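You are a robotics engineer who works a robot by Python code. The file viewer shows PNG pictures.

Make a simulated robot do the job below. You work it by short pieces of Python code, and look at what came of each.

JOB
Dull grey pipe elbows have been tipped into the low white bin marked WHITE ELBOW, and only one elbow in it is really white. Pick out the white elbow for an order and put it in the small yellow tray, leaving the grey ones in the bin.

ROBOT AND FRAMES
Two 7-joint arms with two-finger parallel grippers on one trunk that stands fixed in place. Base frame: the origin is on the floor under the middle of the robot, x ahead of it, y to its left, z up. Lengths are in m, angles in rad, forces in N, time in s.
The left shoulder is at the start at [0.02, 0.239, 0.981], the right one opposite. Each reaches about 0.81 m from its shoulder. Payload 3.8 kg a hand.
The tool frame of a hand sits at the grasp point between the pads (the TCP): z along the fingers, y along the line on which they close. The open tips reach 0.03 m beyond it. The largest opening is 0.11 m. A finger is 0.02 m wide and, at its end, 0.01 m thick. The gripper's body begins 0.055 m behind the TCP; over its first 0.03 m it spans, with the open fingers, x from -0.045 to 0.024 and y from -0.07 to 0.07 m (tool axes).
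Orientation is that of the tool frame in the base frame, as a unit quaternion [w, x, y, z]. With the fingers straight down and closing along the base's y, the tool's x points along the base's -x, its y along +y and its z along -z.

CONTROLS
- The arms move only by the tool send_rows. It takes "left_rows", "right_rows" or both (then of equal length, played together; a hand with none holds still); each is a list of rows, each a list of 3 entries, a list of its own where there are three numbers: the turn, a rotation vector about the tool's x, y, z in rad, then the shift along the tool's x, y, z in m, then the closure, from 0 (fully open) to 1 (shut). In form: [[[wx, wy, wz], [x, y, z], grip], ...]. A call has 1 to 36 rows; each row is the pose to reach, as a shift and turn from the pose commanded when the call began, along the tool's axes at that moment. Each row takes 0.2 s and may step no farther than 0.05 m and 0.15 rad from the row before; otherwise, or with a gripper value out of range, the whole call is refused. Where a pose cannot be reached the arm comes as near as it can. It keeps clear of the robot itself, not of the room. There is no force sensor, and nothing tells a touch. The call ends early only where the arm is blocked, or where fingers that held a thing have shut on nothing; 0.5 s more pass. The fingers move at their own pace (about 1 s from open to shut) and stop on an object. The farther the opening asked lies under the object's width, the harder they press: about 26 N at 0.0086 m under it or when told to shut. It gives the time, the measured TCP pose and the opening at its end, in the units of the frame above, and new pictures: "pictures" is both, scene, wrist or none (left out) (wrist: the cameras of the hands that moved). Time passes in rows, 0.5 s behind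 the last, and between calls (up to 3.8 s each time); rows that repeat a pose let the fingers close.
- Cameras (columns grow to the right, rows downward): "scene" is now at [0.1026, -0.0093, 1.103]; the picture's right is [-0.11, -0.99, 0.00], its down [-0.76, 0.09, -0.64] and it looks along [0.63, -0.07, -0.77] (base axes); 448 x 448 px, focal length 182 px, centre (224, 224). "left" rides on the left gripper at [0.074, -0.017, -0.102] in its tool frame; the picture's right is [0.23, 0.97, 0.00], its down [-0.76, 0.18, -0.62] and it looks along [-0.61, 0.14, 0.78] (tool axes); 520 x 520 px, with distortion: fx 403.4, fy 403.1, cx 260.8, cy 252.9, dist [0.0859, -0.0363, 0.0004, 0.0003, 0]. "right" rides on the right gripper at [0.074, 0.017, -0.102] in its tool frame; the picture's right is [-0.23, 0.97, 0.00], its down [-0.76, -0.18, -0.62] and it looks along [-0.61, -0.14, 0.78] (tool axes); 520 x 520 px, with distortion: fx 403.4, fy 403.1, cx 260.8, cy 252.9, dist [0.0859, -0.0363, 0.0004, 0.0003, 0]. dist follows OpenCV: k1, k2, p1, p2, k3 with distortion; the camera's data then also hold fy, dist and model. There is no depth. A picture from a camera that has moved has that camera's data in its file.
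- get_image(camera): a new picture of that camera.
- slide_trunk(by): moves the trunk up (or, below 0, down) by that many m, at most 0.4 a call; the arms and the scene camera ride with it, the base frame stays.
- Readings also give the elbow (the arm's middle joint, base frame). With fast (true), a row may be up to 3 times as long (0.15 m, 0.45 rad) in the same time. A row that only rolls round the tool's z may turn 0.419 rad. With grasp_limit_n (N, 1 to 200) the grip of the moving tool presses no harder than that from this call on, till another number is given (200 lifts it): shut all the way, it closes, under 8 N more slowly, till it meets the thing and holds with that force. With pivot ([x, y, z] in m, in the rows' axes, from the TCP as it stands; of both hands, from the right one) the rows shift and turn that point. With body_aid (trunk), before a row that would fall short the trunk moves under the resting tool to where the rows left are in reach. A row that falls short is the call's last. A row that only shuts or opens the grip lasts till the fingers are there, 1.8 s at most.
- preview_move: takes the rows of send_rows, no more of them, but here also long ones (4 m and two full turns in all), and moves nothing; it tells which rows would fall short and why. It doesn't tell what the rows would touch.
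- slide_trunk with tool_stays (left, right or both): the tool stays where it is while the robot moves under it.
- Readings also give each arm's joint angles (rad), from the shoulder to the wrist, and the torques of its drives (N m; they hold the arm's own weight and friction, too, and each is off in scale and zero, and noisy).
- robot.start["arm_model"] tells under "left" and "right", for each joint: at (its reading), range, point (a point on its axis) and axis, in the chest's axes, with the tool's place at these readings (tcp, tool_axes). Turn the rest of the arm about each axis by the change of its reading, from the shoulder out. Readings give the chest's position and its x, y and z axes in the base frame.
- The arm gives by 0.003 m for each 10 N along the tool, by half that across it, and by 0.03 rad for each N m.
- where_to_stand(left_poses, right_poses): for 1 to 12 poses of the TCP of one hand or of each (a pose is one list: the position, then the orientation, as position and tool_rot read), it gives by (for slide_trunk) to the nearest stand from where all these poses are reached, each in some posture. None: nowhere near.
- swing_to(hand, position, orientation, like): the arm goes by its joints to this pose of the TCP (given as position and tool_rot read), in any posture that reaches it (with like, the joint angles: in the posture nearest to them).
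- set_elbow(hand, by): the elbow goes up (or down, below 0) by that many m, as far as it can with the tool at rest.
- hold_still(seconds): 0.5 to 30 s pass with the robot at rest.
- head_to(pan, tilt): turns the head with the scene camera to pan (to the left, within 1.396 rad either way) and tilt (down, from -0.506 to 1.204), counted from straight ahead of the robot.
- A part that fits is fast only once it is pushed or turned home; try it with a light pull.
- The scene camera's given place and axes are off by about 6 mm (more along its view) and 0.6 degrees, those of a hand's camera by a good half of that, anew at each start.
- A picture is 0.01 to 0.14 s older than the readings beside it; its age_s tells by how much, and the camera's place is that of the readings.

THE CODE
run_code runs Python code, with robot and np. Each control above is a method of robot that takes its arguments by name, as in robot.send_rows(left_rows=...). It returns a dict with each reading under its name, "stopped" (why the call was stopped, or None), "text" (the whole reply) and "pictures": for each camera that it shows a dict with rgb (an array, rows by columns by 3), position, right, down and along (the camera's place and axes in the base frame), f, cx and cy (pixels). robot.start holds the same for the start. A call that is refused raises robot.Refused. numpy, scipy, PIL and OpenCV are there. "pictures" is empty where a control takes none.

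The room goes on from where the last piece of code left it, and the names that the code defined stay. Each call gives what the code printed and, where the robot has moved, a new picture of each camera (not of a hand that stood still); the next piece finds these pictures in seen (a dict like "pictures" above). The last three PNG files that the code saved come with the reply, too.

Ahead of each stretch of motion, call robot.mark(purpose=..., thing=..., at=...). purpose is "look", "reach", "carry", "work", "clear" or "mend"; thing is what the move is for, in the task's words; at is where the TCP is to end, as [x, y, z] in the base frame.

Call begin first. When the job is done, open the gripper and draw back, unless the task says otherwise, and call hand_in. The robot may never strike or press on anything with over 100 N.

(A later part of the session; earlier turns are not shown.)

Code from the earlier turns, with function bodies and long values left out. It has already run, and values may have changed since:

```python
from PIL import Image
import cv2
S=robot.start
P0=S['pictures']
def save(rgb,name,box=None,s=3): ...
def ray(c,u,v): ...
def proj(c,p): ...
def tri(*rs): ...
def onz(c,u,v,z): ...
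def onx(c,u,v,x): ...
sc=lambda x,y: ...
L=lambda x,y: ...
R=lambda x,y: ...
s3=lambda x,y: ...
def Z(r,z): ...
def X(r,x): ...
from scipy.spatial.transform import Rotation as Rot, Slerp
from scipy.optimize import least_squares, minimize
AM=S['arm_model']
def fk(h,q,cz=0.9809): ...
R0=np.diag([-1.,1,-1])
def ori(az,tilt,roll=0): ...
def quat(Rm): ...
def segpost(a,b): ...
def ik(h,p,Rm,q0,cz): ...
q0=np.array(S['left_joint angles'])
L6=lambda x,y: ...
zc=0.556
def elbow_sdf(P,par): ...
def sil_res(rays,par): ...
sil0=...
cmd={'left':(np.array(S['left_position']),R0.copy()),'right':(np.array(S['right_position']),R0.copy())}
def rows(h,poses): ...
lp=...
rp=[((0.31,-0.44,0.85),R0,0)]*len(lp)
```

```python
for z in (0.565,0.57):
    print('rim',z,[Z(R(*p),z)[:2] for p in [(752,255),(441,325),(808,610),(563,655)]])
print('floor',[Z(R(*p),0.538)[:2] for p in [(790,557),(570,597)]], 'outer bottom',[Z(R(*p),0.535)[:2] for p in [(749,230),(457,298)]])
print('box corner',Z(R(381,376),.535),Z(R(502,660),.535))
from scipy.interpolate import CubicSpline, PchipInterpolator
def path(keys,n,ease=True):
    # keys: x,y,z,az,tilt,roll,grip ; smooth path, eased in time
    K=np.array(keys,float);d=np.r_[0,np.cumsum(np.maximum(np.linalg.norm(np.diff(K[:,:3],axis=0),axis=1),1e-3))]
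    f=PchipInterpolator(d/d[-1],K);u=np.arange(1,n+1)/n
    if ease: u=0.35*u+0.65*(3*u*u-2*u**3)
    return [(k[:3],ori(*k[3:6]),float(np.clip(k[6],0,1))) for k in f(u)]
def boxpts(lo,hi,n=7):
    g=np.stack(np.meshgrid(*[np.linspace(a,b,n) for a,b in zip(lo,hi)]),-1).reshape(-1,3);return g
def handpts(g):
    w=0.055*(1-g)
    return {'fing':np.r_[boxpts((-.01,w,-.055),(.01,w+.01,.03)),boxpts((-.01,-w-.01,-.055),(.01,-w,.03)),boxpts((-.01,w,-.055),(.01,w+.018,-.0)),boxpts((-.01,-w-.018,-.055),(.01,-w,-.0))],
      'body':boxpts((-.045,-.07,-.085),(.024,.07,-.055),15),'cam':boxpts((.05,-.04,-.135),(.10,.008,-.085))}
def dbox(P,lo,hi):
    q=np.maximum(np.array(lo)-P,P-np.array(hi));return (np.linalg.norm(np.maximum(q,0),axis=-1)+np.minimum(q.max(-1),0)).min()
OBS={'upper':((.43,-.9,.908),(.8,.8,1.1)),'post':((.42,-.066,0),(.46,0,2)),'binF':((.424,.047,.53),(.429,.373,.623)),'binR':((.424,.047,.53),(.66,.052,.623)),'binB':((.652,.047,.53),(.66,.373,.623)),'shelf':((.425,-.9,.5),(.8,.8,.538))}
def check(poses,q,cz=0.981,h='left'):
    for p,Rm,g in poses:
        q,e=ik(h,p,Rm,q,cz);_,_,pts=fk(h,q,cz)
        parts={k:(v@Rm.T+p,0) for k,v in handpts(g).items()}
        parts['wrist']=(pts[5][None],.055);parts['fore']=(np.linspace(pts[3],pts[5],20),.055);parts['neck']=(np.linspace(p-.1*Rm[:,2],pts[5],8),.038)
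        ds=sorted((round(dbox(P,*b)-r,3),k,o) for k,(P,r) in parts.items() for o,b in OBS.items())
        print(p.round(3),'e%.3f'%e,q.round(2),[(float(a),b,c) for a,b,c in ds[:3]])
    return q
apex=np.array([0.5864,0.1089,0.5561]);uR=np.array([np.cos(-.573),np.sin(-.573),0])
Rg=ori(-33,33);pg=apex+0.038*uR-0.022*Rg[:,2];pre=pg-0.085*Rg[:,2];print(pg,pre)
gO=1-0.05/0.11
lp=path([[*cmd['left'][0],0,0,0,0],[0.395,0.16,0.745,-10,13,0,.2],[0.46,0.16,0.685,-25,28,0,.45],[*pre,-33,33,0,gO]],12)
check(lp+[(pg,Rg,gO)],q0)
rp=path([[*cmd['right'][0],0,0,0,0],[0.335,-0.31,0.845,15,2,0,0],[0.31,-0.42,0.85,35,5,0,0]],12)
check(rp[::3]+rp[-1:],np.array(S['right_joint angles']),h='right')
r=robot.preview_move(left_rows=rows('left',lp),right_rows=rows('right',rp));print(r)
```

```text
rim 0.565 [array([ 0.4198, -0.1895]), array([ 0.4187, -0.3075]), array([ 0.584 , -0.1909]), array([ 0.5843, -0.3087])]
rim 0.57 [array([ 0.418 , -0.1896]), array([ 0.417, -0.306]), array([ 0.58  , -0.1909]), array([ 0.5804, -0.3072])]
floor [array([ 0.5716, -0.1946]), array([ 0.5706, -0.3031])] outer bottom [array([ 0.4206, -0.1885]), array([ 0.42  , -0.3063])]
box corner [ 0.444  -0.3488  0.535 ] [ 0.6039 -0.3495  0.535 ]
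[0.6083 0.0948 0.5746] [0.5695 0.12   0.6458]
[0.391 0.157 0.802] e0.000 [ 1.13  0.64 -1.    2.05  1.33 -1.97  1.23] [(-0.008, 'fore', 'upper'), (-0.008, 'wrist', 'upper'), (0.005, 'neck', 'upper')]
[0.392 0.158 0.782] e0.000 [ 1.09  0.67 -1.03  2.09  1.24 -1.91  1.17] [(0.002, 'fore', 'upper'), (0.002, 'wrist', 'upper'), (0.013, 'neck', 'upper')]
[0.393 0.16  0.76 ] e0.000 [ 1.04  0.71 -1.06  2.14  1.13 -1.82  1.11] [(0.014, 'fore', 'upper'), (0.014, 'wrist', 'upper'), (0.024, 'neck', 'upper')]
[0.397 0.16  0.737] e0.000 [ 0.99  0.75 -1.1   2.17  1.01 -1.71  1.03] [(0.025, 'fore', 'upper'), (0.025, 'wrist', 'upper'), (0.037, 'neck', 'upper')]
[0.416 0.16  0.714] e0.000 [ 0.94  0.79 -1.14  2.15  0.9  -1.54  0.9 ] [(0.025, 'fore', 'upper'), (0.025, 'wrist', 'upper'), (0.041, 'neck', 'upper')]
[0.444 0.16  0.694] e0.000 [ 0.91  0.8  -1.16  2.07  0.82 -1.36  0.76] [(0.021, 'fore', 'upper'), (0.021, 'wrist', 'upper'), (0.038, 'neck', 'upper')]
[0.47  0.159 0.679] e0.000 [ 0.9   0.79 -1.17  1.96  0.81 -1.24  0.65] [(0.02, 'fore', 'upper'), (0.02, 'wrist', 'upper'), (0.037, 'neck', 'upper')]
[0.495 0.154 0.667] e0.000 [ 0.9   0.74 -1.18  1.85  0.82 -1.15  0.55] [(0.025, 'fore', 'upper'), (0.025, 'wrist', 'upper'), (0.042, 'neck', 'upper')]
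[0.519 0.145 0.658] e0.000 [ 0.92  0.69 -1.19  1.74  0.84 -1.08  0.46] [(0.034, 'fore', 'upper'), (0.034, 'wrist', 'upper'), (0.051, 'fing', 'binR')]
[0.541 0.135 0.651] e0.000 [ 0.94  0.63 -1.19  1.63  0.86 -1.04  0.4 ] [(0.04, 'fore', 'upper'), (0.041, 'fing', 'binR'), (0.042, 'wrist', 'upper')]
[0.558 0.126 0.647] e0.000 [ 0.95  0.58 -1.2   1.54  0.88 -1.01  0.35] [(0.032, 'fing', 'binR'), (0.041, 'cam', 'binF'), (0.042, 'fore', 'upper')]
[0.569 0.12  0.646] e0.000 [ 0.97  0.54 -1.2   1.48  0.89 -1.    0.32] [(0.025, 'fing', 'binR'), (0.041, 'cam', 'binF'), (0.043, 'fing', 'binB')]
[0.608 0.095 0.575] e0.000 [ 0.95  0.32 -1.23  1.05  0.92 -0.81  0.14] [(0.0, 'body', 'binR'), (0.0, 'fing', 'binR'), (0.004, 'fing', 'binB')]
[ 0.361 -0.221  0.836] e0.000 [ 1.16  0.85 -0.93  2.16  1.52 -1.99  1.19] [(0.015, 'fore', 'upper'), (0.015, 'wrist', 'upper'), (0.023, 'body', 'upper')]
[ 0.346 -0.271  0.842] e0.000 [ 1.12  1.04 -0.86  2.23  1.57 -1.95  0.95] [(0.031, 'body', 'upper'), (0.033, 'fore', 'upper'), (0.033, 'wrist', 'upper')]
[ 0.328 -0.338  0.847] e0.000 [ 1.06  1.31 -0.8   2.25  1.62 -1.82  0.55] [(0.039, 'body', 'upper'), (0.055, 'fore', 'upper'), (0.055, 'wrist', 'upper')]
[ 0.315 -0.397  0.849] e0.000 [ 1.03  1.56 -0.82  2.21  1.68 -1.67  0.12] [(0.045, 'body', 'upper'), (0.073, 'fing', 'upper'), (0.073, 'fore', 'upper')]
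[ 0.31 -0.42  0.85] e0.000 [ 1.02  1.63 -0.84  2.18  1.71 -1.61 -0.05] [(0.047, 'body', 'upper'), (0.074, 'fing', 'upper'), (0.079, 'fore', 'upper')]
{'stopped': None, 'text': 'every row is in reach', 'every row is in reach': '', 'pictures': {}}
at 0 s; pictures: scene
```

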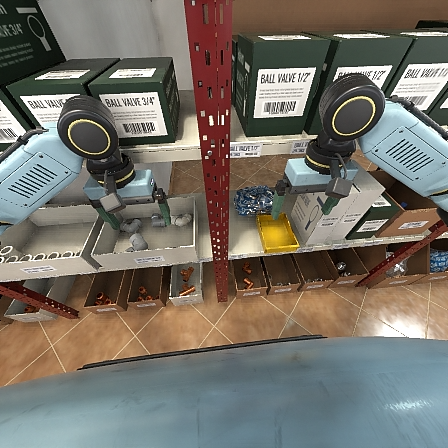

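```python
def ori(az,tilt,lean=0):
    return Rot.from_euler('z',az,degrees=True).as_matrix()@Rot.from_euler('x',-lean,degrees=True).as_matrix()@Rot.from_euler('y',-tilt,degrees=True).as_matrix()@R0
Rg=ori(-33,32,8);pg=apex+0.037*uR-0.023*Rg[:,2];pre=pg-0.075*Rg[:,2];print(pg,pre)
lp=path([[*cmd['left'][0],0,0,0,0],[0.39,0.16,0.745,-9,13,1,.2],[0.45,0.16,0.68,-23,28,5,.45],[*pre,-33,32,8,gO]],12)
rp=path([[*cmd['right'][0],0,0,0,0],[0.338,-0.295,0.843,15,1,0,0],[0.32,-0.385,0.85,30,2,0,0]],12)
check(lp+[(pg,Rg,gO)],q0)
def go(left=None,right=None,**k):
    a={}
    if left:a['left_rows']=rows('left',left)
    if right:a['right_rows']=rows('right',right)
    pv=robot.preview_move(**a)['text'];assert pv=='every row is in reach',pv
    r=robot.send_rows(**a,**k);print(r['text'])
    if r['stopped'] is None:
        if left:cmd['left']=(np.array(left[-1][0]),left[-1][1])
        if right:cmd['right']=(np.array(right[-1][0]),right[-1][1])
    return r
robot.mark(purpose='reach',thing='white elbow',at=pre.tolist())
r1=go(lp,rp,pictures='both')
```

```text
[0.6087 0.0978 0.5754] [0.5802 0.1268 0.6384]
[0.39  0.157 0.801] e0.000 [ 1.12  0.64 -1.    2.06  1.33 -1.97  1.23] [(-0.008, 'fore', 'upper'), (-0.008, 'wrist', 'upper'), (0.006, 'neck', 'upper')]
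[0.39  0.158 0.781] e0.000 [ 1.08  0.68 -1.03  2.11  1.24 -1.9   1.18] [(0.005, 'fore', 'upper'), (0.005, 'wrist', 'upper'), (0.015, 'neck', 'upper')]
[0.39  0.16  0.757] e0.000 [ 1.02  0.72 -1.06  2.16  1.12 -1.8   1.12] [(0.019, 'fore', 'upper'), (0.019, 'wrist', 'upper'), (0.029, 'neck', 'upper')]
[0.393 0.16  0.732] e0.000 [ 0.96  0.77 -1.1   2.2   0.99 -1.67  1.04] [(0.032, 'fore', 'upper'), (0.032, 'wrist', 'upper'), (0.044, 'neck', 'upper')]
[0.413 0.16  0.706] e0.000 [ 0.89  0.82 -1.12  2.16  0.88 -1.47  0.91] [(0.032, 'fore', 'upper'), (0.032, 'wrist', 'upper'), (0.049, 'fing', 'binF')]
[0.443 0.16  0.684] e0.000 [ 0.85  0.83 -1.13  2.06  0.84 -1.27  0.76] [(0.029, 'fore', 'upper'), (0.029, 'wrist', 'upper'), (0.033, 'fing', 'binF')]
[0.469 0.159 0.67 ] e0.000 [ 0.85  0.8  -1.13  1.94  0.88 -1.16  0.63] [(0.027, 'fore', 'upper'), (0.027, 'wrist', 'upper'), (0.034, 'fing', 'binF')]
[0.496 0.154 0.657] e0.000 [ 0.86  0.75 -1.14  1.8   0.93 -1.08  0.5 ] [(0.034, 'fore', 'upper'), (0.034, 'wrist', 'upper'), (0.051, 'fing', 'binF')]
[0.523 0.146 0.648] e0.000 [ 0.89  0.69 -1.14  1.66  0.98 -1.02  0.38] [(0.043, 'fore', 'upper'), (0.044, 'wrist', 'upper'), (0.045, 'cam', 'binF')]
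[0.547 0.138 0.642] e0.000 [ 0.91  0.62 -1.14  1.53  1.03 -0.99  0.28] [(0.039, 'cam', 'binF'), (0.042, 'fing', 'binR'), (0.047, 'fore', 'upper')]
[0.567 0.132 0.639] e0.000 [ 0.94  0.56 -1.14  1.42  1.07 -0.97  0.21] [(0.035, 'fing', 'binR'), (0.042, 'cam', 'binF'), (0.047, 'fing', 'binB')]
[0.58  0.127 0.638] e0.000 [ 0.96  0.52 -1.14  1.34  1.09 -0.97  0.16] [(0.03, 'fing', 'binR'), (0.034, 'fing', 'binB'), (0.046, 'cam', 'binF')]
[0.609 0.098 0.575] e0.000 [ 0.94  0.31 -1.15  0.97  1.12 -0.83 -0.02] [(0.001, 'fing', 'binR'), (0.002, 'fing', 'shelf'), (0.005, 'fing', 'binB')]
time_s: 2.9
left_position: [0.5811, 0.1277, 0.6387]
left_tool_rot: [0.243, 0.254, 0.925, -0.141]
left_finger_gap: 0.051
left_joint angles: [1.023, 0.539, -1.253, 1.33, 1.155, -0.909, 0.187]
left_joint torques: [17.62, 0.68, 8.34, 2.65, -0.17, 0.65, -0.1]
left_elbow: [0.2744, 0.3782, 0.8378]
right_position: [0.321, -0.3845, 0.8512]
right_tool_rot: [0.016, -0.258, 0.966, 0.004]
right_finger_gap: 0.1101
right_joint angles: [1.192, 1.475, -0.969, 2.196, 1.669, -1.742, 0.195]
right_joint torques: [5.82, 5.31, 4.63, -0.19, 0.11, -0.02, 0.19]
right_elbow: [0.077, -0.5559, 0.9755]
left joints allow a turn about the tool's z of: [3.316, -3.665]
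right joints allow a turn about the tool's z of: [2.793, -3.142]
trunk travel left (down, up): [-0.078, 0.492]
chest position: [-0.0007, 0.0005, 0.9819]
chest axes: [[1.0, 0.0, 0.0001], [0.0, 1.0, -0.0001], [-0.0001, 0.0001, 1.0]]
head pan, tilt: [-0.113, 0.878]
at 3 s; pictures: scene, right, left
```

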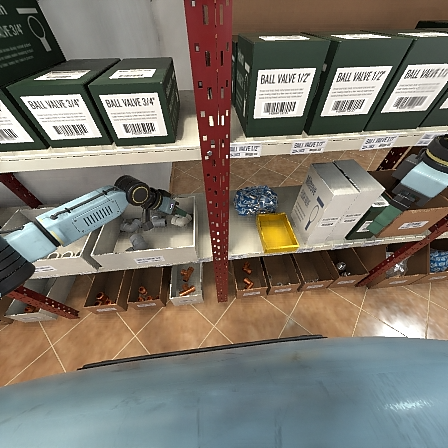

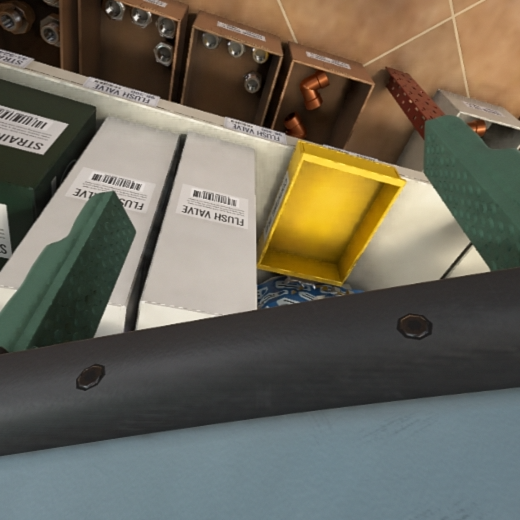

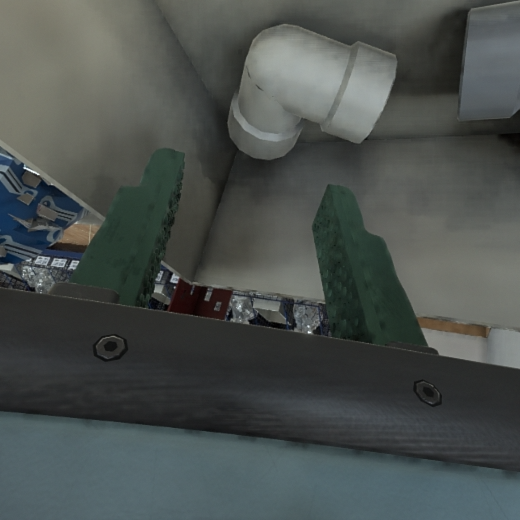

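```python
P1=dict(seen)
print({a:b for a,b in P1['left'].items() if a!='rgb'})
save(P1['left']['rgb'],'a.png',(130,0,430,300),4.5)
save(P1['scene']['rgb'],'b.png',(90,160,220,280),9)
save(P1['right']['rgb'],'c.png',(230,120,430,320),6)
```

```text
{'position': array([0.4778, 0.1828, 0.6866]), 'right': array([ 0.3553,  0.9001, -0.2522]), 'down': array([0.434 , 0.0801, 0.8974]), 'along': array([ 0.8279, -0.4283, -0.3622]), 'f': 403.4, 'cx': 260.8, 'cy': 252.9, 'fy': 403.1, 'dist': array([ 0.0859, -0.0363,  0.0004,  0.0003,  0.    ]), 'model': 'radial', 'age_s': 0.091}
at 3 s; pictures: a.png, b.png, c.png
```

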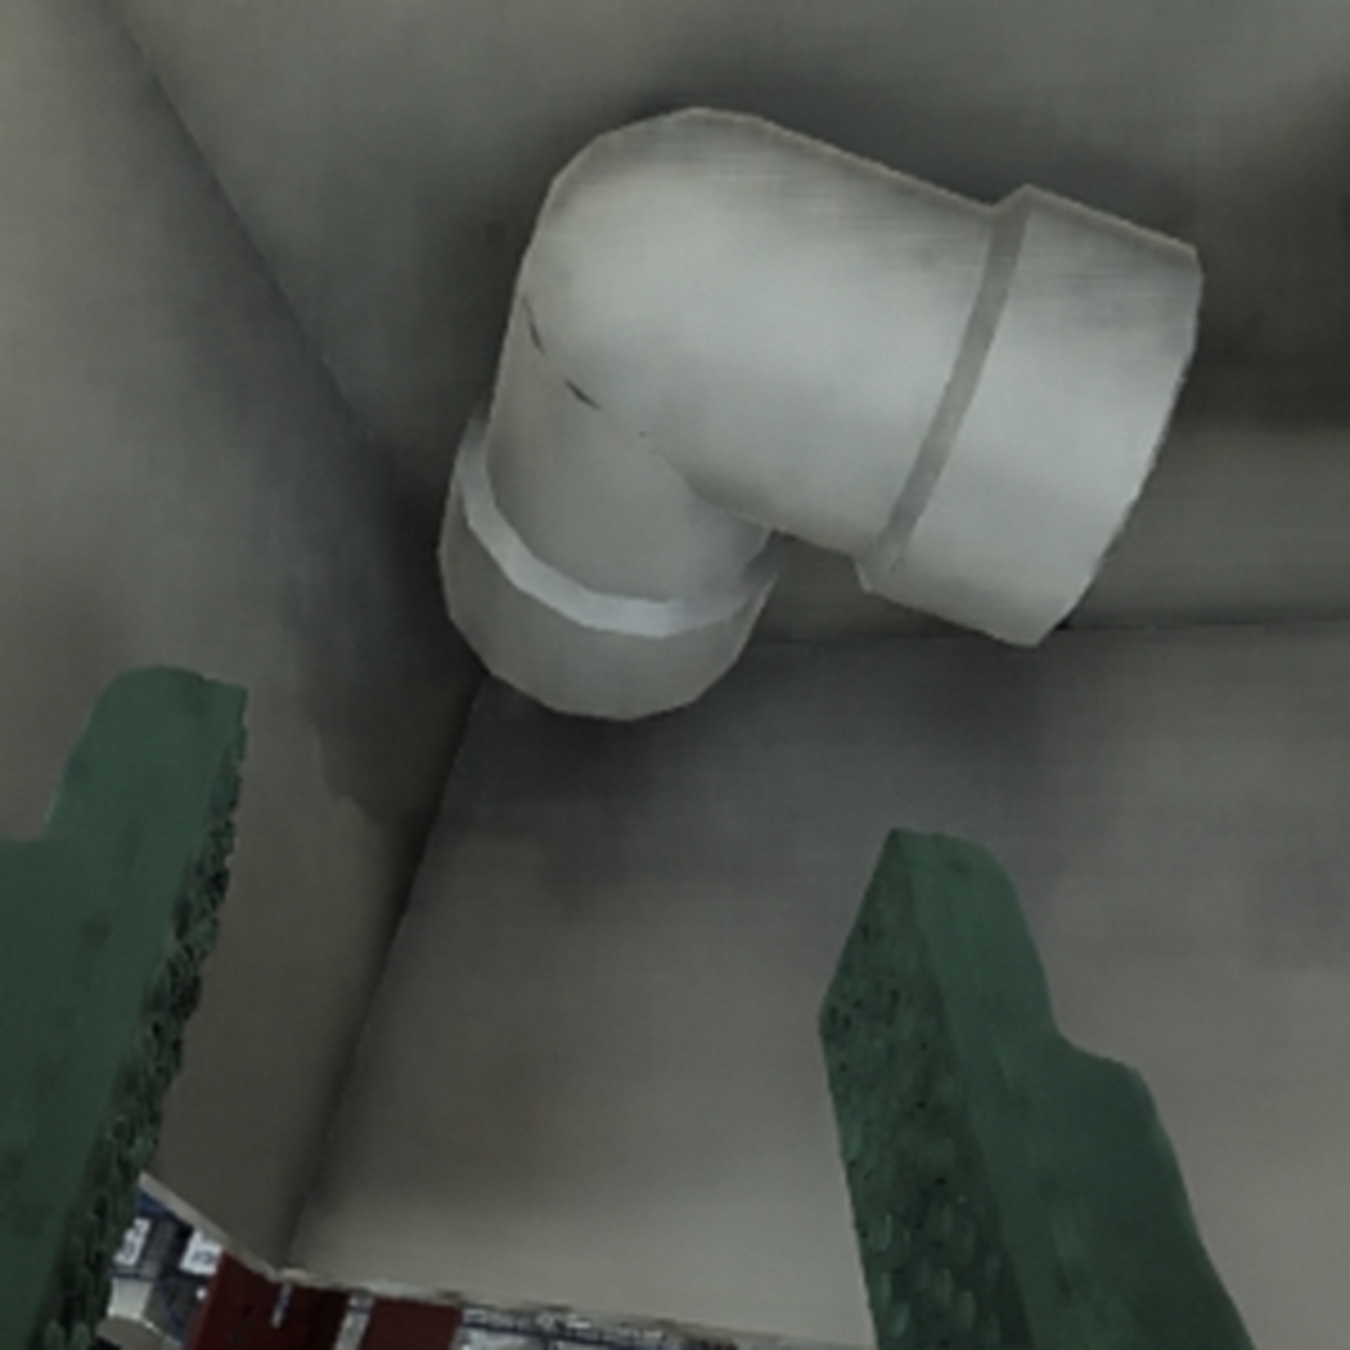

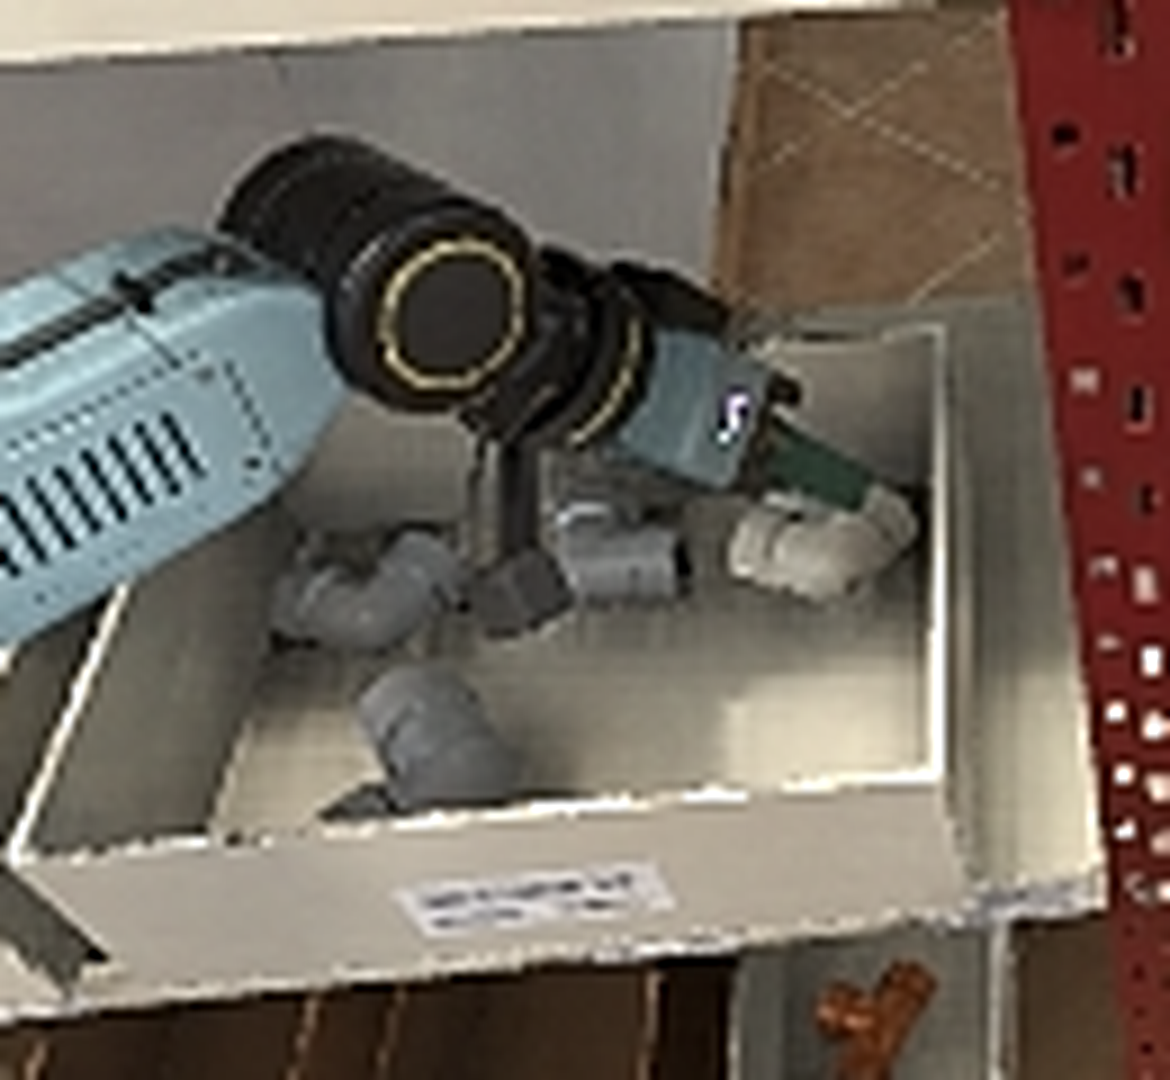

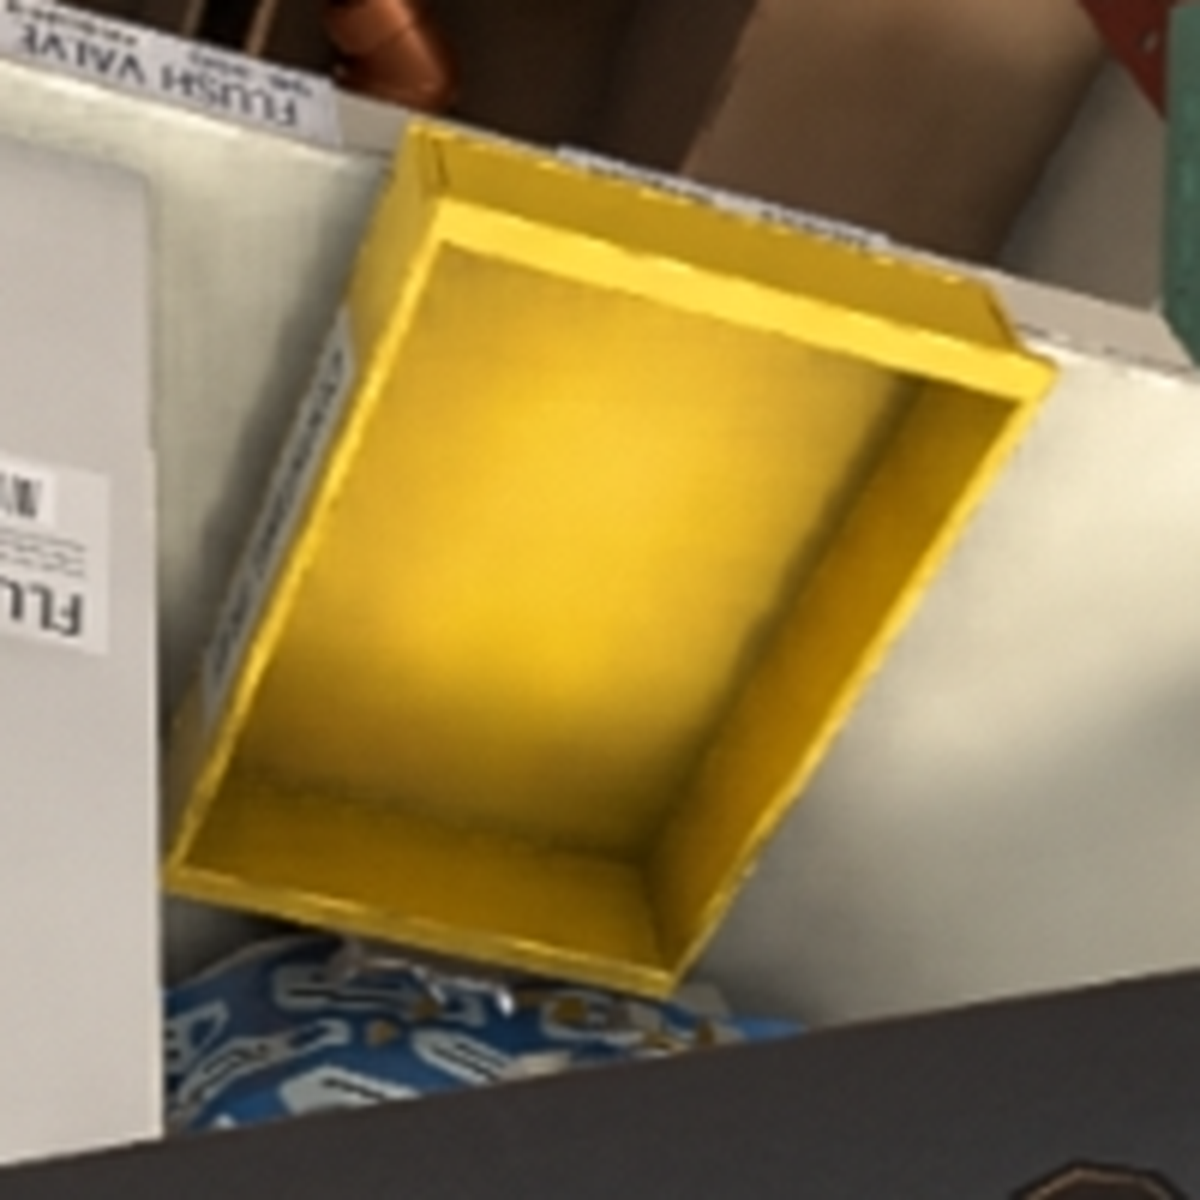

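```python
def toolpose(r,h):
    w,x,y,z=r[h+'_tool_rot'];return np.array(r[h+'_position']),Rot.from_quat([x,y,z,w]).as_matrix()
u1=lambda x,y:(130+x/4.5-.5,y/4.5-.5)
u0=lambda x,y:(x/2.5-.5,y/2.5-.5)
u6=lambda x,y:(100+x/6-.5,180+y/6-.5)
T0=toolpose(S,'left');T1=toolpose(r1,'left')
obs=[(P1['left'],T1,(.01,-.0255,.03),u1(246,690)),(P1['left'],T1,(.01,.0255,.03),u1(895,830)),(P1['left'],T1,(-.01,.0255,.03),u1(820,1020)),
     (P0['left'],T0,(.01,-.055,.03),u0(238,333)),(P0['left'],T0,(.01,.055,.03),u0(1008,501)),(P0['left'],T0,(-.01,.055,.03),u0(958,597))]
for c,T,pt,uv in obs:
    o,d=ray(c,*uv);o=T[1].T@(o-T[0]);d=T[1].T@d
    print(pt,proj(c,T[0]+T[1]@np.array(pt)),np.array(uv),o+d*(0.03-o[2])/d[2])
L1=lambda x,y:ray(P1['left'],*u1(x,y))
px1=[(695,108),(620,130),(555,182),(525,262),(500,360),(455,470),(440,555),(452,620),(497,675),(560,712),(628,718),(695,698),(740,650),(765,600),(820,545),(900,603),(1000,638),(1075,605),(1135,510),(1180,395),(1200,285),(1160,233),(1060,195),(950,190),(850,153),(760,120)]
sil1=[L1(*p) for p in px1]
r=least_squares(lambda x:sil_res(sil0+sil1,x),[0.5864,0.1089,0.5561,-0.5732,0.0413,0.0159,0.0181,0.0263],x_scale=[1,1,1,20,1,1,1,1],diff_step=1e-4)
par=r.x;print(par,np.degrees(par[3]),np.abs(r.fun).max(),'floor',par[2]-par[6])
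zf=par[2]-par[6]
print('right wall foot',Z(L1(105,0),zf),Z(L1(325,358),zf),Z(L(322,642),zf),Z(L(334,240),zf))
print('back wall foot',Z(L1(760,645),zf),Z(L1(1340,622),zf),Z(L(920,742),zf))
print('corner top',X(L1(283,1270),.652),X(L1(485,680),.652))
R1=lambda x,y:ray(P1['right'],230+x/6-.5,120+y/6-.5)
for nm,a,b in [('FL',(752,255),(1057,366)),('FR',(441,325),(438,196)),('BL',(808,610),(668,997)),('BR',(563,655),(163,885)),('floorBL',(790,557),(643,860)),('botFL',(749,230),(985,280)),('botFR',(457,298),(412,124))]:
    print(nm,tri(R(*a),R1(*b)))
```

```text
(0.01, -0.0255, 0.03) [193.1444 156.3982] [184.1667 152.8333] [ 0.0106 -0.0286  0.03  ]
(0.01, 0.0255, 0.03) [333.1134 186.0329] [328.3889 183.9444] [0.0104 0.0235 0.03  ]
(-0.01, 0.0255, 0.03) [315.9796 229.8911] [311.7222 226.1667] [-0.0087  0.0233  0.03  ]
(0.01, -0.055, 0.03) [107.3946 130.9845] [ 94.7 132.7] [ 0.0084 -0.0591  0.03  ]
(0.01, 0.055, 0.03) [409.3635 196.3577] [402.7 199.9] [0.008  0.0533 0.03  ]
(-0.01, 0.055, 0.03) [386.6607 238.1708] [382.7 238.3] [-0.0104  0.0535  0.03  ]
[ 0.5932  0.1086  0.5474 -0.5848  0.0426  0.0163  0.019   0.0273] -33.50412654432526 0.0011856487835251836 floor 0.5284448846272042
right wall foot [0.5659 0.0496 0.5284] [0.6103 0.0503 0.5284] [0.6619 0.0511 0.5284] [0.4641 0.0508 0.5284]
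back wall foot [0.6646 0.0906 0.5284] [0.6655 0.1638 0.5284] [0.659  0.3653 0.5284]
corner top [0.652  0.0574 0.6309] [0.652  0.0578 0.5433]
FL (array([ 0.4188, -0.1891,  0.5616]), [0.0021, 0.0021])
FR (array([ 0.4185, -0.3083,  0.5609]), [0.0015, 0.0015])
BL (array([ 0.5833, -0.1908,  0.5648]), [0.0007, 0.0007])
BR (array([ 0.5838, -0.3086,  0.5642]), [0.0009, 0.0009])
floorBL (array([ 0.5763, -0.1943,  0.5287]), [0.0016, 0.0016])
botFL (array([ 0.4243, -0.1879,  0.5182]), [0.0016, 0.0016])
botFR (array([ 0.4219, -0.3088,  0.5251]), [0.0012, 0.0012])
at 3 s; pictures: none, as the robot has not moved
```

```python
def corr(c,T,x):
    dR=Rot.from_rotvec(T[1]@x[3:6]).as_matrix();c2=dict(c)
    c2['position']=c['position']+T[1]@x[:3]
    for k in('right','down','along'):c2[k]=dR@c[k]
    return c2
px0=[(475,214),(420,228),(380,262),(345,294),(300,318),(268,348),(254,385),(268,435),(300,473),(345,498),(385,502),(425,478),(460,430),(500,428),(545,475),(595,504),(640,485),(680,440),(708,378),(680,335),(650,311),(600,286),(560,255),(520,228)]
def ld(r,p,u):
    o,d=r;n=np.cross(d,u);return (np.array(p)-o)@n/np.linalg.norm(n)
ex,ey,ez=np.eye(3)
def res(x):
    par=x[:8];cx=x[8:14];yw,xb,zt=x[14:17];zf=par[2]-par[6]
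    c0=corr(P0['left'],T0,cx+np.r_[0,0,0,x[17:20]]);c1=corr(P1['left'],T1,cx)
    o=[sil_res([ray(c0,*u6(*p)) for p in px0],par)/.001,sil_res([ray(c1,*u1(*p)) for p in px1],par)/.0007]
    for c,T,pt,uv in obs:
        cc=c1 if T is T1 else c0
        a,d=ray(cc,*uv);a=T[1].T@(a-T[0]);d=T[1].T@d
        o.append(((a+d*(0.03-a[2])/d[2])[:2]-np.array([pt[0]*.95,pt[1]+.0007*np.sign(pt[1])]))/.001)
    e=[ld(ray(c1,*u1(105,0)),(0,yw,zf),ex),ld(ray(c1,*u1(325,358)),(0,yw,zf),ex),ld(ray(c0,*u0(322,642)),(0,yw,zf),ex),ld(ray(c0,*u0(334,240)),(0,yw,zf),ex),
       ld(ray(c1,*u1(760,645)),(xb,0,zf),ey),ld(ray(c1,*u1(1340,622)),(xb,0,zf),ey),ld(ray(c0,*u6(172,465)),(xb,0,zf),ey),ld(ray(c0,*u6(890,582)),(xb,0,zf),ey),
       ld(ray(c1,*u1(283,1270)),(xb,yw,0),ez),ld(ray(c1,*u1(485,680)),(xb,yw,0),ez),ld(ray(c1,*u1(283,1270)),(xb,0,zt),ey),ld(ray(c0,*u0(258,220)),(0,yw,zt),ex),ld(ray(c0,*u0(262,750)),(0,yw,zt),ex)]
    o+= [np.array(e)/.001,cx[:3]/.0035,cx[3:]/.006,x[17:20]/.002]
    return np.concatenate(o)
x0=np.r_[par,np.zeros(6),.051,.663,.625,0,0,0]
scl=np.r_[1,1,1,20,1,1,1,1,1,1,1,3,3,3,1,1,1,3,3,3]*1e-3
r=least_squares(lambda y:res(x0+(y-1)*scl),np.ones(20),diff_step=1e-2)
xx=x0+(r.x-1)*scl;sd=np.sqrt(np.diag(np.linalg.inv(r.jac.T@r.jac)))*scl
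print(xx,sd,np.abs(r.fun).max(),sep='\n');par=xx[:8];CX=xx[8:14];yw,xb,zt=xx[14:17];zf=par[2]-par[6];print('floor',zf)
c1=corr(P1['left'],T1,CX)
for p in [(1000,860),(1060,1040),(1140,1075),(1250,1345),(110,685),(45,835)]:
    a,d=ray(c1,*u1(*p));a=T1[1].T@(a-T1[0]);d=T1[1].T@d;print(p,a+d*(0.008-a[0])/d[0])
```

```text
Traceback (most recent call last):
  File "code11", line 27, in <module>
    xx=x0+(r.x-1)*scl;sd=np.sqrt(np.diag(np.linalg.inv(r.jac.T@r.jac)))*scl
                                         ~~~~~~~~~~~~~^^^^^^^^^^^^^^^
numpy.linalg.LinAlgError: Singular matrix
at 3 s; pictures: none, as the robot has not moved
```

```python
sd=np.sqrt(np.diag(np.linalg.pinv(r.jac.T@r.jac)))*scl
print(xx,sd,np.abs(r.fun).max(),sep='\n');par=xx[:8];CX=xx[8:14];yw,xb,zt=xx[14:17];zf=par[2]-par[6];print('floor',zf)
c1=corr(P1['left'],T1,CX)
for p in [(1000,860),(1060,1040),(1140,1075),(1250,1345),(110,685),(45,835)]:
    a,d=ray(c1,*u1(*p));a=T1[1].T@(a-T1[0]);d=T1[1].T@d;print(p,a+d*(0.008-a[0])/d[0])
def draw_elbow(c,par,name,box,s):
    im=Image.fromarray(c['rgb']).crop(box);im=np.array(im.resize((int(im.width*s),int(im.height*s)),Image.LANCZOS))
    A=np.array(par[:3])
    for a in (par[3],par[3]+np.pi/2):
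        u=np.array([np.cos(a),np.sin(a),0]);v=np.cross(ez,u)
        for ss in (par[7],par[4]):
            for t in np.linspace(0,6.283,60):
                uv=(proj(c,A+ss*u+par[6]*(np.cos(t)*v+np.sin(t)*ez))+.5-box[:2])*s
                cv2.circle(im,tuple(int(k) for k in uv),2,(255,0,0),-1)
    Image.fromarray(im).save(name)
draw_elbow(c1,par,'a.png',(200,0,420,180),5)
```

```text
[ 0.5913  0.113   0.5519 -0.5726  0.0419  0.0158  0.0183  0.0269  0.0006
  0.0018  0.0008 -0.0034 -0.006  -0.004   0.0564  0.6599  0.6286 -0.0003
  0.001  -0.0002]
[0.0011 0.0007 0.0013 0.0087 0.0004 0.0003 0.0002 0.     0.0006 0.0007
 0.0011 0.0036 0.0027 0.0026 0.001  0.0016 0.0013 0.0017 0.0015 0.0018]
1.1641320767442394
floor 0.5335718153898824
(1000, 860) [0.008  0.0366 0.0336]
(1060, 1040) [0.008  0.0364 0.0078]
(1140, 1075) [0.008  0.0419 0.0052]
(1250, 1345) [ 0.008   0.042  -0.0218]
(110, 685) [ 0.008  -0.0362  0.031 ]
(45, 835) [ 0.008  -0.0359  0.0082]
at 3 s; pictures: a.png
```

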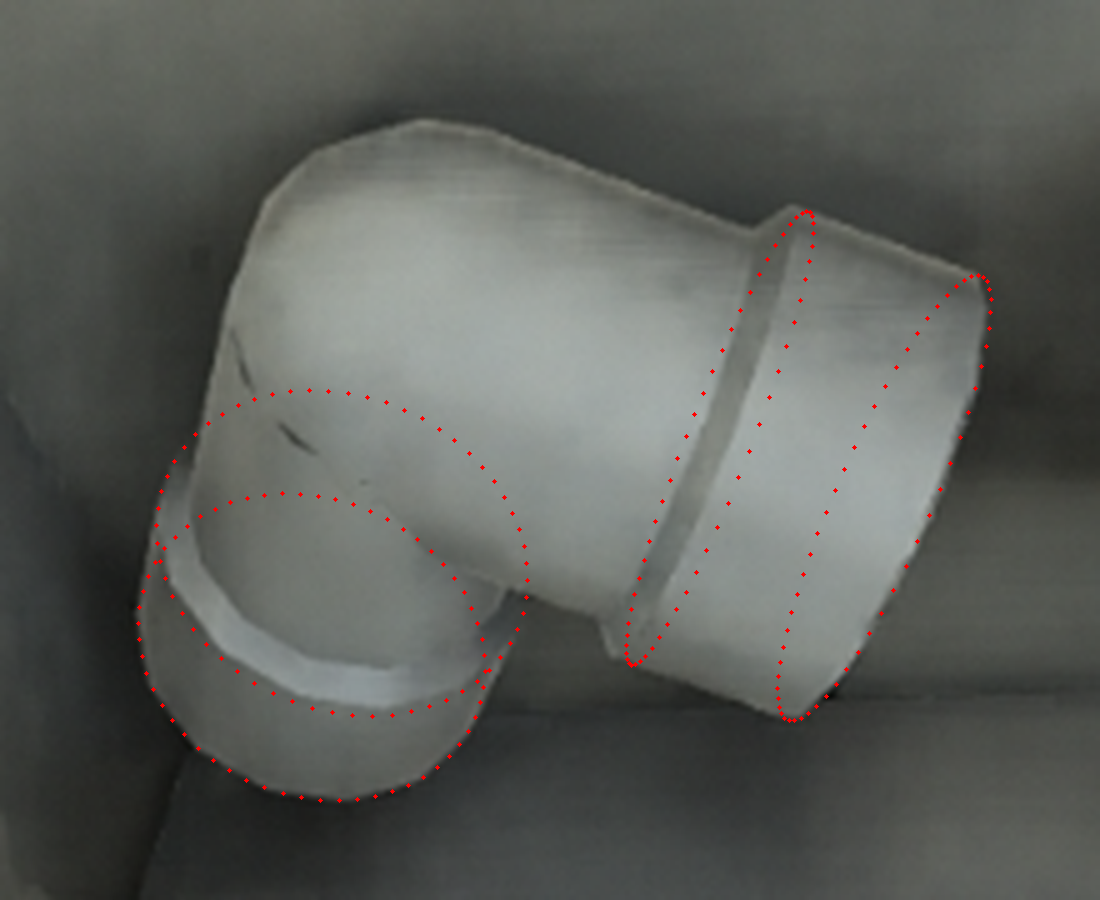

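```python
par[7]=0.025
def handpts(g):
    w=0.055*(1-g)
    return {'fin':np.r_[boxpts((-.01,w,-.03),(.01,w+.0105,.03),13),boxpts((-.01,w,-.055),(.01,w+.017,.008),13)],
      'fout':np.r_[boxpts((-.01,-w-.0105,-.03),(.01,-w,.03),13),boxpts((-.01,-w-.017,-.055),(.01,-w,.008),13)],
      'body':boxpts((-.045,-.07,-.085),(.024,.07,-.055),21),'cam':boxpts((.05,-.04,-.135),(.10,.008,-.085))}
OBS.update({'binF':((.424,.05,.53),(.432,.373,zt)),'binR':((.424,yw-.004,.53),(.664,yw,zt)),'binB':((xb,.05,.53),(xb+.004,.373,zt)),'shelf':((.425,-.9,.5),(.8,.8,zf))})
apex=par[:3].copy();uR=np.array([np.cos(par[3]),np.sin(par[3]),0]);yawd=np.degrees(par[3])
def cand(az,tilt,lean,s,d,lat,op):
    Rg=ori(az,tilt,lean);pg=apex+s*uR-(0.03-d)*Rg[:,2]+lat*Rg[:,1];g=1-op/.11
    H={k:v@Rg.T+pg for k,v in handpts(g).items()}
    o={'out-wall':dbox(H['fout'],*OBS['binR']),'out-el':elbow_sdf(H['fout'],par).min(),'in-el':elbow_sdf(H['fin'],par).min(),'in-back':dbox(H['fin'],*OBS['binB']),'in-floor':dbox(H['fin'],*OBS['shelf']),'out-floor':dbox(H['fout'],*OBS['shelf']),'body-R':dbox(H['body'],*OBS['binR']),'body-B':dbox(H['body'],*OBS['binB'])}
    print((az,tilt,lean,s,d,lat,op),pg,{k:round(float(v)*1000,1) for k,v in o.items()});return pg,Rg,g
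for a in [(-33,32,8,.037,.007,0,.045),(-33,30,8,.036,.007,0,.044),(-33,28,8,.035,.007,0,.044),(-33,30,6,.036,.008,0,.044),(-36,30,7,.035,.008,0,.045),(-38,30,7,.034,.008,0,.046),(-38,34,6,.035,.008,0,.046),(-38,32,7,.035,.008,0.001,.048)]:cand(*a)
print(Rot.from_matrix(T1[1]@cmd['left'][1].T).as_rotvec(),T1[0]-cmd['left'][0])
```

```text
(-33, 32, 8, 0.037, 0.007, 0, 0.045) [0.6136 0.1018 0.5712] {'out-wall': 2.4, 'out-el': 4.2, 'in-el': 0.2, 'in-back': 9.6, 'in-floor': 2.6, 'out-floor': 10.3, 'body-R': 6.0, 'body-B': 0.8}
(-33, 30, 8, 0.036, 0.007, 0, 0.044) [0.6134 0.102  0.5716] {'out-wall': 3.3, 'out-el': 3.7, 'in-el': 0.4, 'in-back': 10.7, 'in-floor': 2.8, 'out-floor': 10.4, 'body-R': 6.2, 'body-B': -0.7}
(-33, 28, 8, 0.035, 0.007, 0, 0.044) [0.6132 0.1023 0.572 ] {'out-wall': 3.8, 'out-el': 3.7, 'in-el': 0.2, 'in-back': 11.7, 'in-floor': 3.0, 'out-floor': 10.6, 'body-R': 6.3, 'body-B': -0.5}
(-33, 30, 6, 0.036, 0.008, 0, 0.044) [0.6134 0.1011 0.5708] {'out-wall': 2.9, 'out-el': 3.7, 'in-el': 1.1, 'in-back': 10.3, 'in-floor': 3.0, 'out-floor': 8.7, 'body-R': 2.4, 'body-B': 1.3}
(-36, 30, 7, 0.035, 0.008, 0, 0.045) [0.6131 0.1023 0.5708] {'out-wall': 3.5, 'out-el': 3.8, 'in-el': 1.6, 'in-back': 9.9, 'in-floor': 2.4, 'out-floor': 9.2, 'body-R': 6.5, 'body-B': -0.8}
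(-38, 30, 7, 0.034, 0.008, 0, 0.046) [0.6126 0.1031 0.5708] {'out-wall': 4.0, 'out-el': 4.0, 'in-el': 1.7, 'in-back': 9.8, 'in-floor': 2.4, 'out-floor': 9.3, 'body-R': 8.3, 'body-B': -1.7}
(-38, 34, 6, 0.035, 0.008, 0, 0.046) [0.6122 0.1031 0.57  ] {'out-wall': 3.4, 'out-el': 4.1, 'in-el': 1.2, 'in-back': 8.7, 'in-floor': 2.6, 'out-floor': 8.5, 'body-R': 7.4, 'body-B': 0.6}
(-38, 32, 7, 0.035, 0.008, 0.001, 0.048) [0.6135 0.1038 0.5703] {'out-wall': 3.4, 'out-el': 4.0, 'in-el': 1.8, 'in-back': 7.6, 'in-floor': 2.0, 'out-floor': 9.1, 'body-R': 8.9, 'body-B': -1.4}
[0.0035 0.0023 0.0001] [0.0009 0.0009 0.0003]
at 3 s; pictures: none, as the robot has not moved
```

```python
import itertools
def overlay(c,T,lo,hi,box,s,name):
    im=Image.fromarray(c['rgb']).crop(box);im=np.array(im.resize((int(im.width*s),int(im.height*s)),Image.LANCZOS))
    C=list(itertools.product(*zip(lo,hi)))
    for a in C:
        for b in C:
            if sum(x!=y for x,y in zip(a,b))==1:
                f=lambda p:tuple(int(k) for k in (proj(c,T[0]+T[1]@np.array(p))+.5-box[:2])*s)
                cv2.line(im,f(a),f(b),(255,0,0),1)
    Image.fromarray(im).save(name)
overlay(P0['scene'],T0,(-.045,-.07,-.085),(.024,.07,-.055),(70,140,190,240),9,'a.png')
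overlay(P1['scene'],T1,(-.045,-.07,-.085),(.024,.07,-.055),(130,170,200,240),14,'b.png')
overlay(P0['scene'],toolpose(S,'right'),(-.045,-.07,-.085),(.024,.07,-.055),(260,130,380,230),9,'c.png')
```

```text
at 3 s; pictures: a.png, b.png, c.png
```

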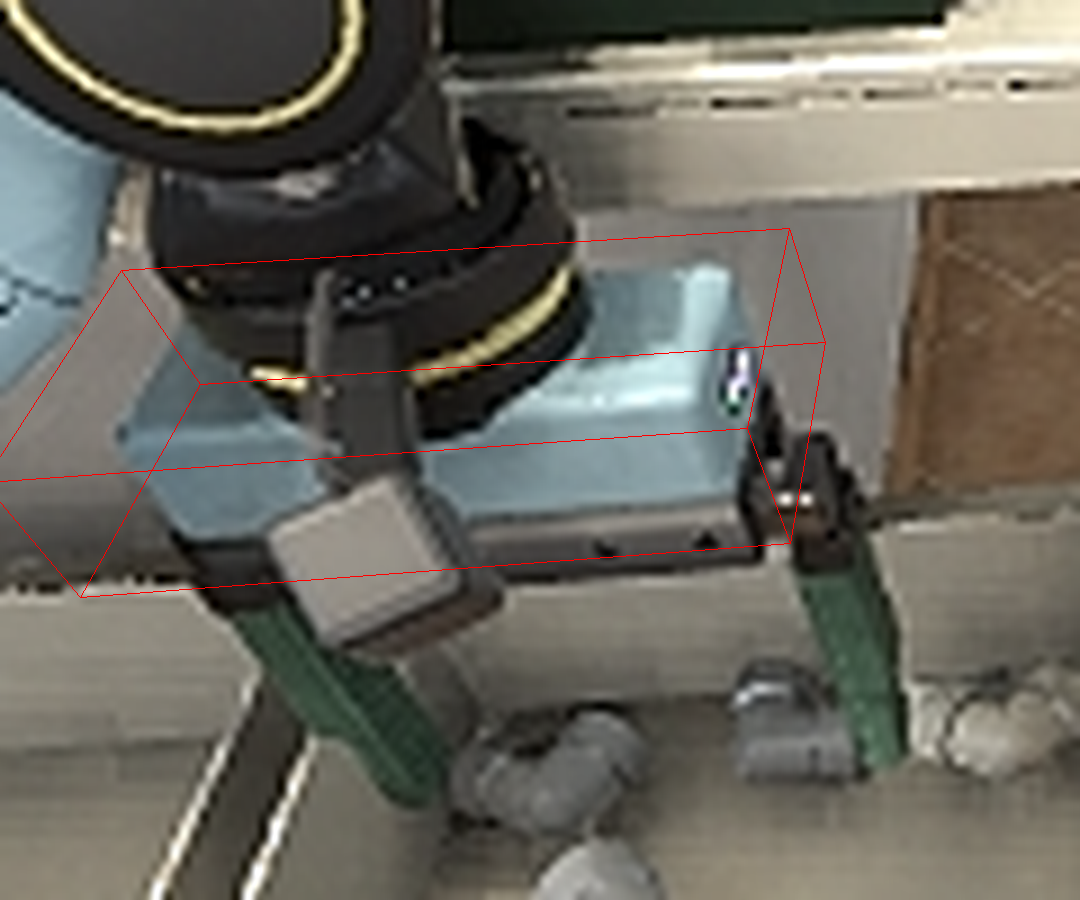

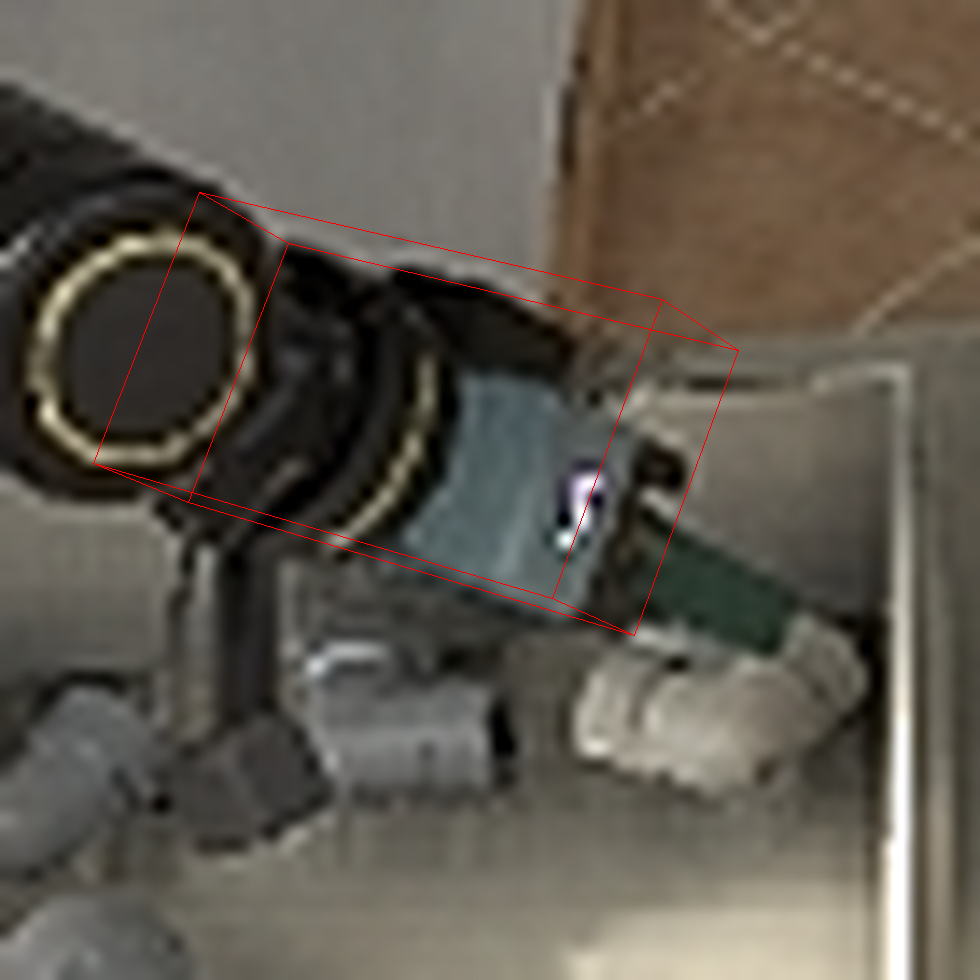

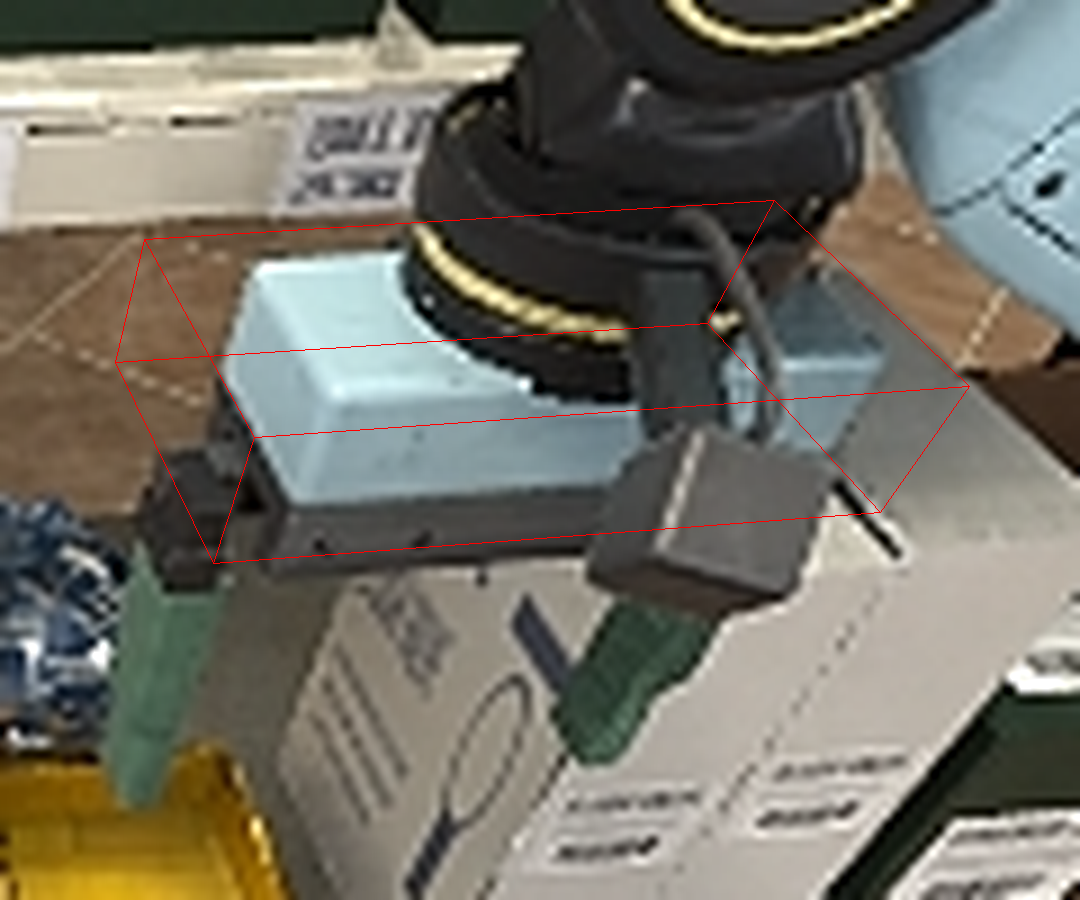

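```python
def handpts(g):
    w=0.055*(1-g)
    return {'fin':np.r_[boxpts((-.01,w,-.03),(.01,w+.0105,.03),13),boxpts((-.01,w,-.055),(.01,w+.017,.008),9)],
      'fout':np.r_[boxpts((-.01,-w-.0105,-.03),(.01,-w,.03),13),boxpts((-.01,-w-.017,-.055),(.01,-w,.008),9)],
      'body':np.r_[boxpts((-.026,-.061,-.095),(.025,.061,-.053),15),boxpts((-.046,-.03,-.1),(0,.03,-.055),7)],'cam':boxpts((.05,-.04,-.135),(.10,.008,-.085))}
for a in [(-33,28,0,.036,.008,0,.045),(-36,28,0,.035,.008,0,.046),(-36,28,2,.0355,.008,0,.046),(-38,28,2,.035,.008,0,.047),(-38,30,2,.036,.008,0,.047),(-40,30,2,.035,.008,0,.048),(-40,26,2,.034,.009,0,.048),(-38,25,2,.034,.009,0,.047),(-42,28,2,.034,.009,0,.049)]:cand(*a)
```

```text
(-33, 28, 0, 0.036, 0.008, 0, 0.045) [0.6129 0.0991 0.5713] {'out-wall': 2.5, 'out-el': 4.2, 'in-el': 3.6, 'in-back': 9.9, 'in-floor': 6.5, 'out-floor': 6.5, 'body-R': -1.8, 'body-B': 15.5}
(-36, 28, 0, 0.035, 0.008, 0, 0.046) [0.6123 0.1001 0.5713] {'out-wall': 3.1, 'out-el': 4.3, 'in-el': 3.8, 'in-back': 9.4, 'in-floor': 6.5, 'out-floor': 6.5, 'body-R': -0.8, 'body-B': 13.4}
(-36, 28, 2, 0.0355, 0.008, 0, 0.046) [0.6131 0.1003 0.5713] {'out-wall': 2.8, 'out-el': 4.3, 'in-el': 3.9, 'in-back': 9.0, 'in-floor': 5.4, 'out-floor': 7.4, 'body-R': 1.2, 'body-B': 11.3}
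(-38, 28, 2, 0.035, 0.008, 0, 0.047) [0.613  0.1009 0.5713] {'out-wall': 3.0, 'out-el': 4.5, 'in-el': 4.2, 'in-back': 8.4, 'in-floor': 5.4, 'out-floor': 7.4, 'body-R': 2.4, 'body-B': 9.7}
(-38, 30, 2, 0.036, 0.008, 0, 0.047) [0.6133 0.1008 0.5709] {'out-wall': 2.4, 'out-el': 4.4, 'in-el': 4.5, 'in-back': 7.5, 'in-floor': 5.2, 'out-floor': 7.2, 'body-R': 2.7, 'body-B': 11.0}
(-40, 30, 2, 0.035, 0.008, 0, 0.048) [0.6127 0.1016 0.5709] {'out-wall': 3.0, 'out-el': 4.7, 'in-el': 4.5, 'in-back': 7.4, 'in-floor': 5.2, 'out-floor': 7.2, 'body-R': 4.2, 'body-B': 9.8}
(-40, 26, 2, 0.034, 0.009, 0, 0.048) [0.6132 0.101  0.5707] {'out-wall': 3.3, 'out-el': 4.8, 'in-el': 4.8, 'in-back': 8.1, 'in-floor': 4.6, 'out-floor': 6.7, 'body-R': 2.2, 'body-B': 6.1}
(-38, 25, 2, 0.034, 0.009, 0, 0.047) [0.6132 0.1005 0.5709] {'out-wall': 3.3, 'out-el': 4.6, 'in-el': 4.2, 'in-back': 9.1, 'in-floor': 4.7, 'out-floor': 6.7, 'body-R': 1.0, 'body-B': 6.9}
(-42, 28, 2, 0.034, 0.009, 0, 0.049) [0.6129 0.1016 0.5704] {'out-wall': 3.3, 'out-el': 5.1, 'in-el': 5.1, 'in-back': 7.0, 'in-floor': 4.4, 'out-floor': 6.5, 'body-R': 4.0, 'body-B': 6.2}
at 3 s; pictures: none, as the robot has not moved
```

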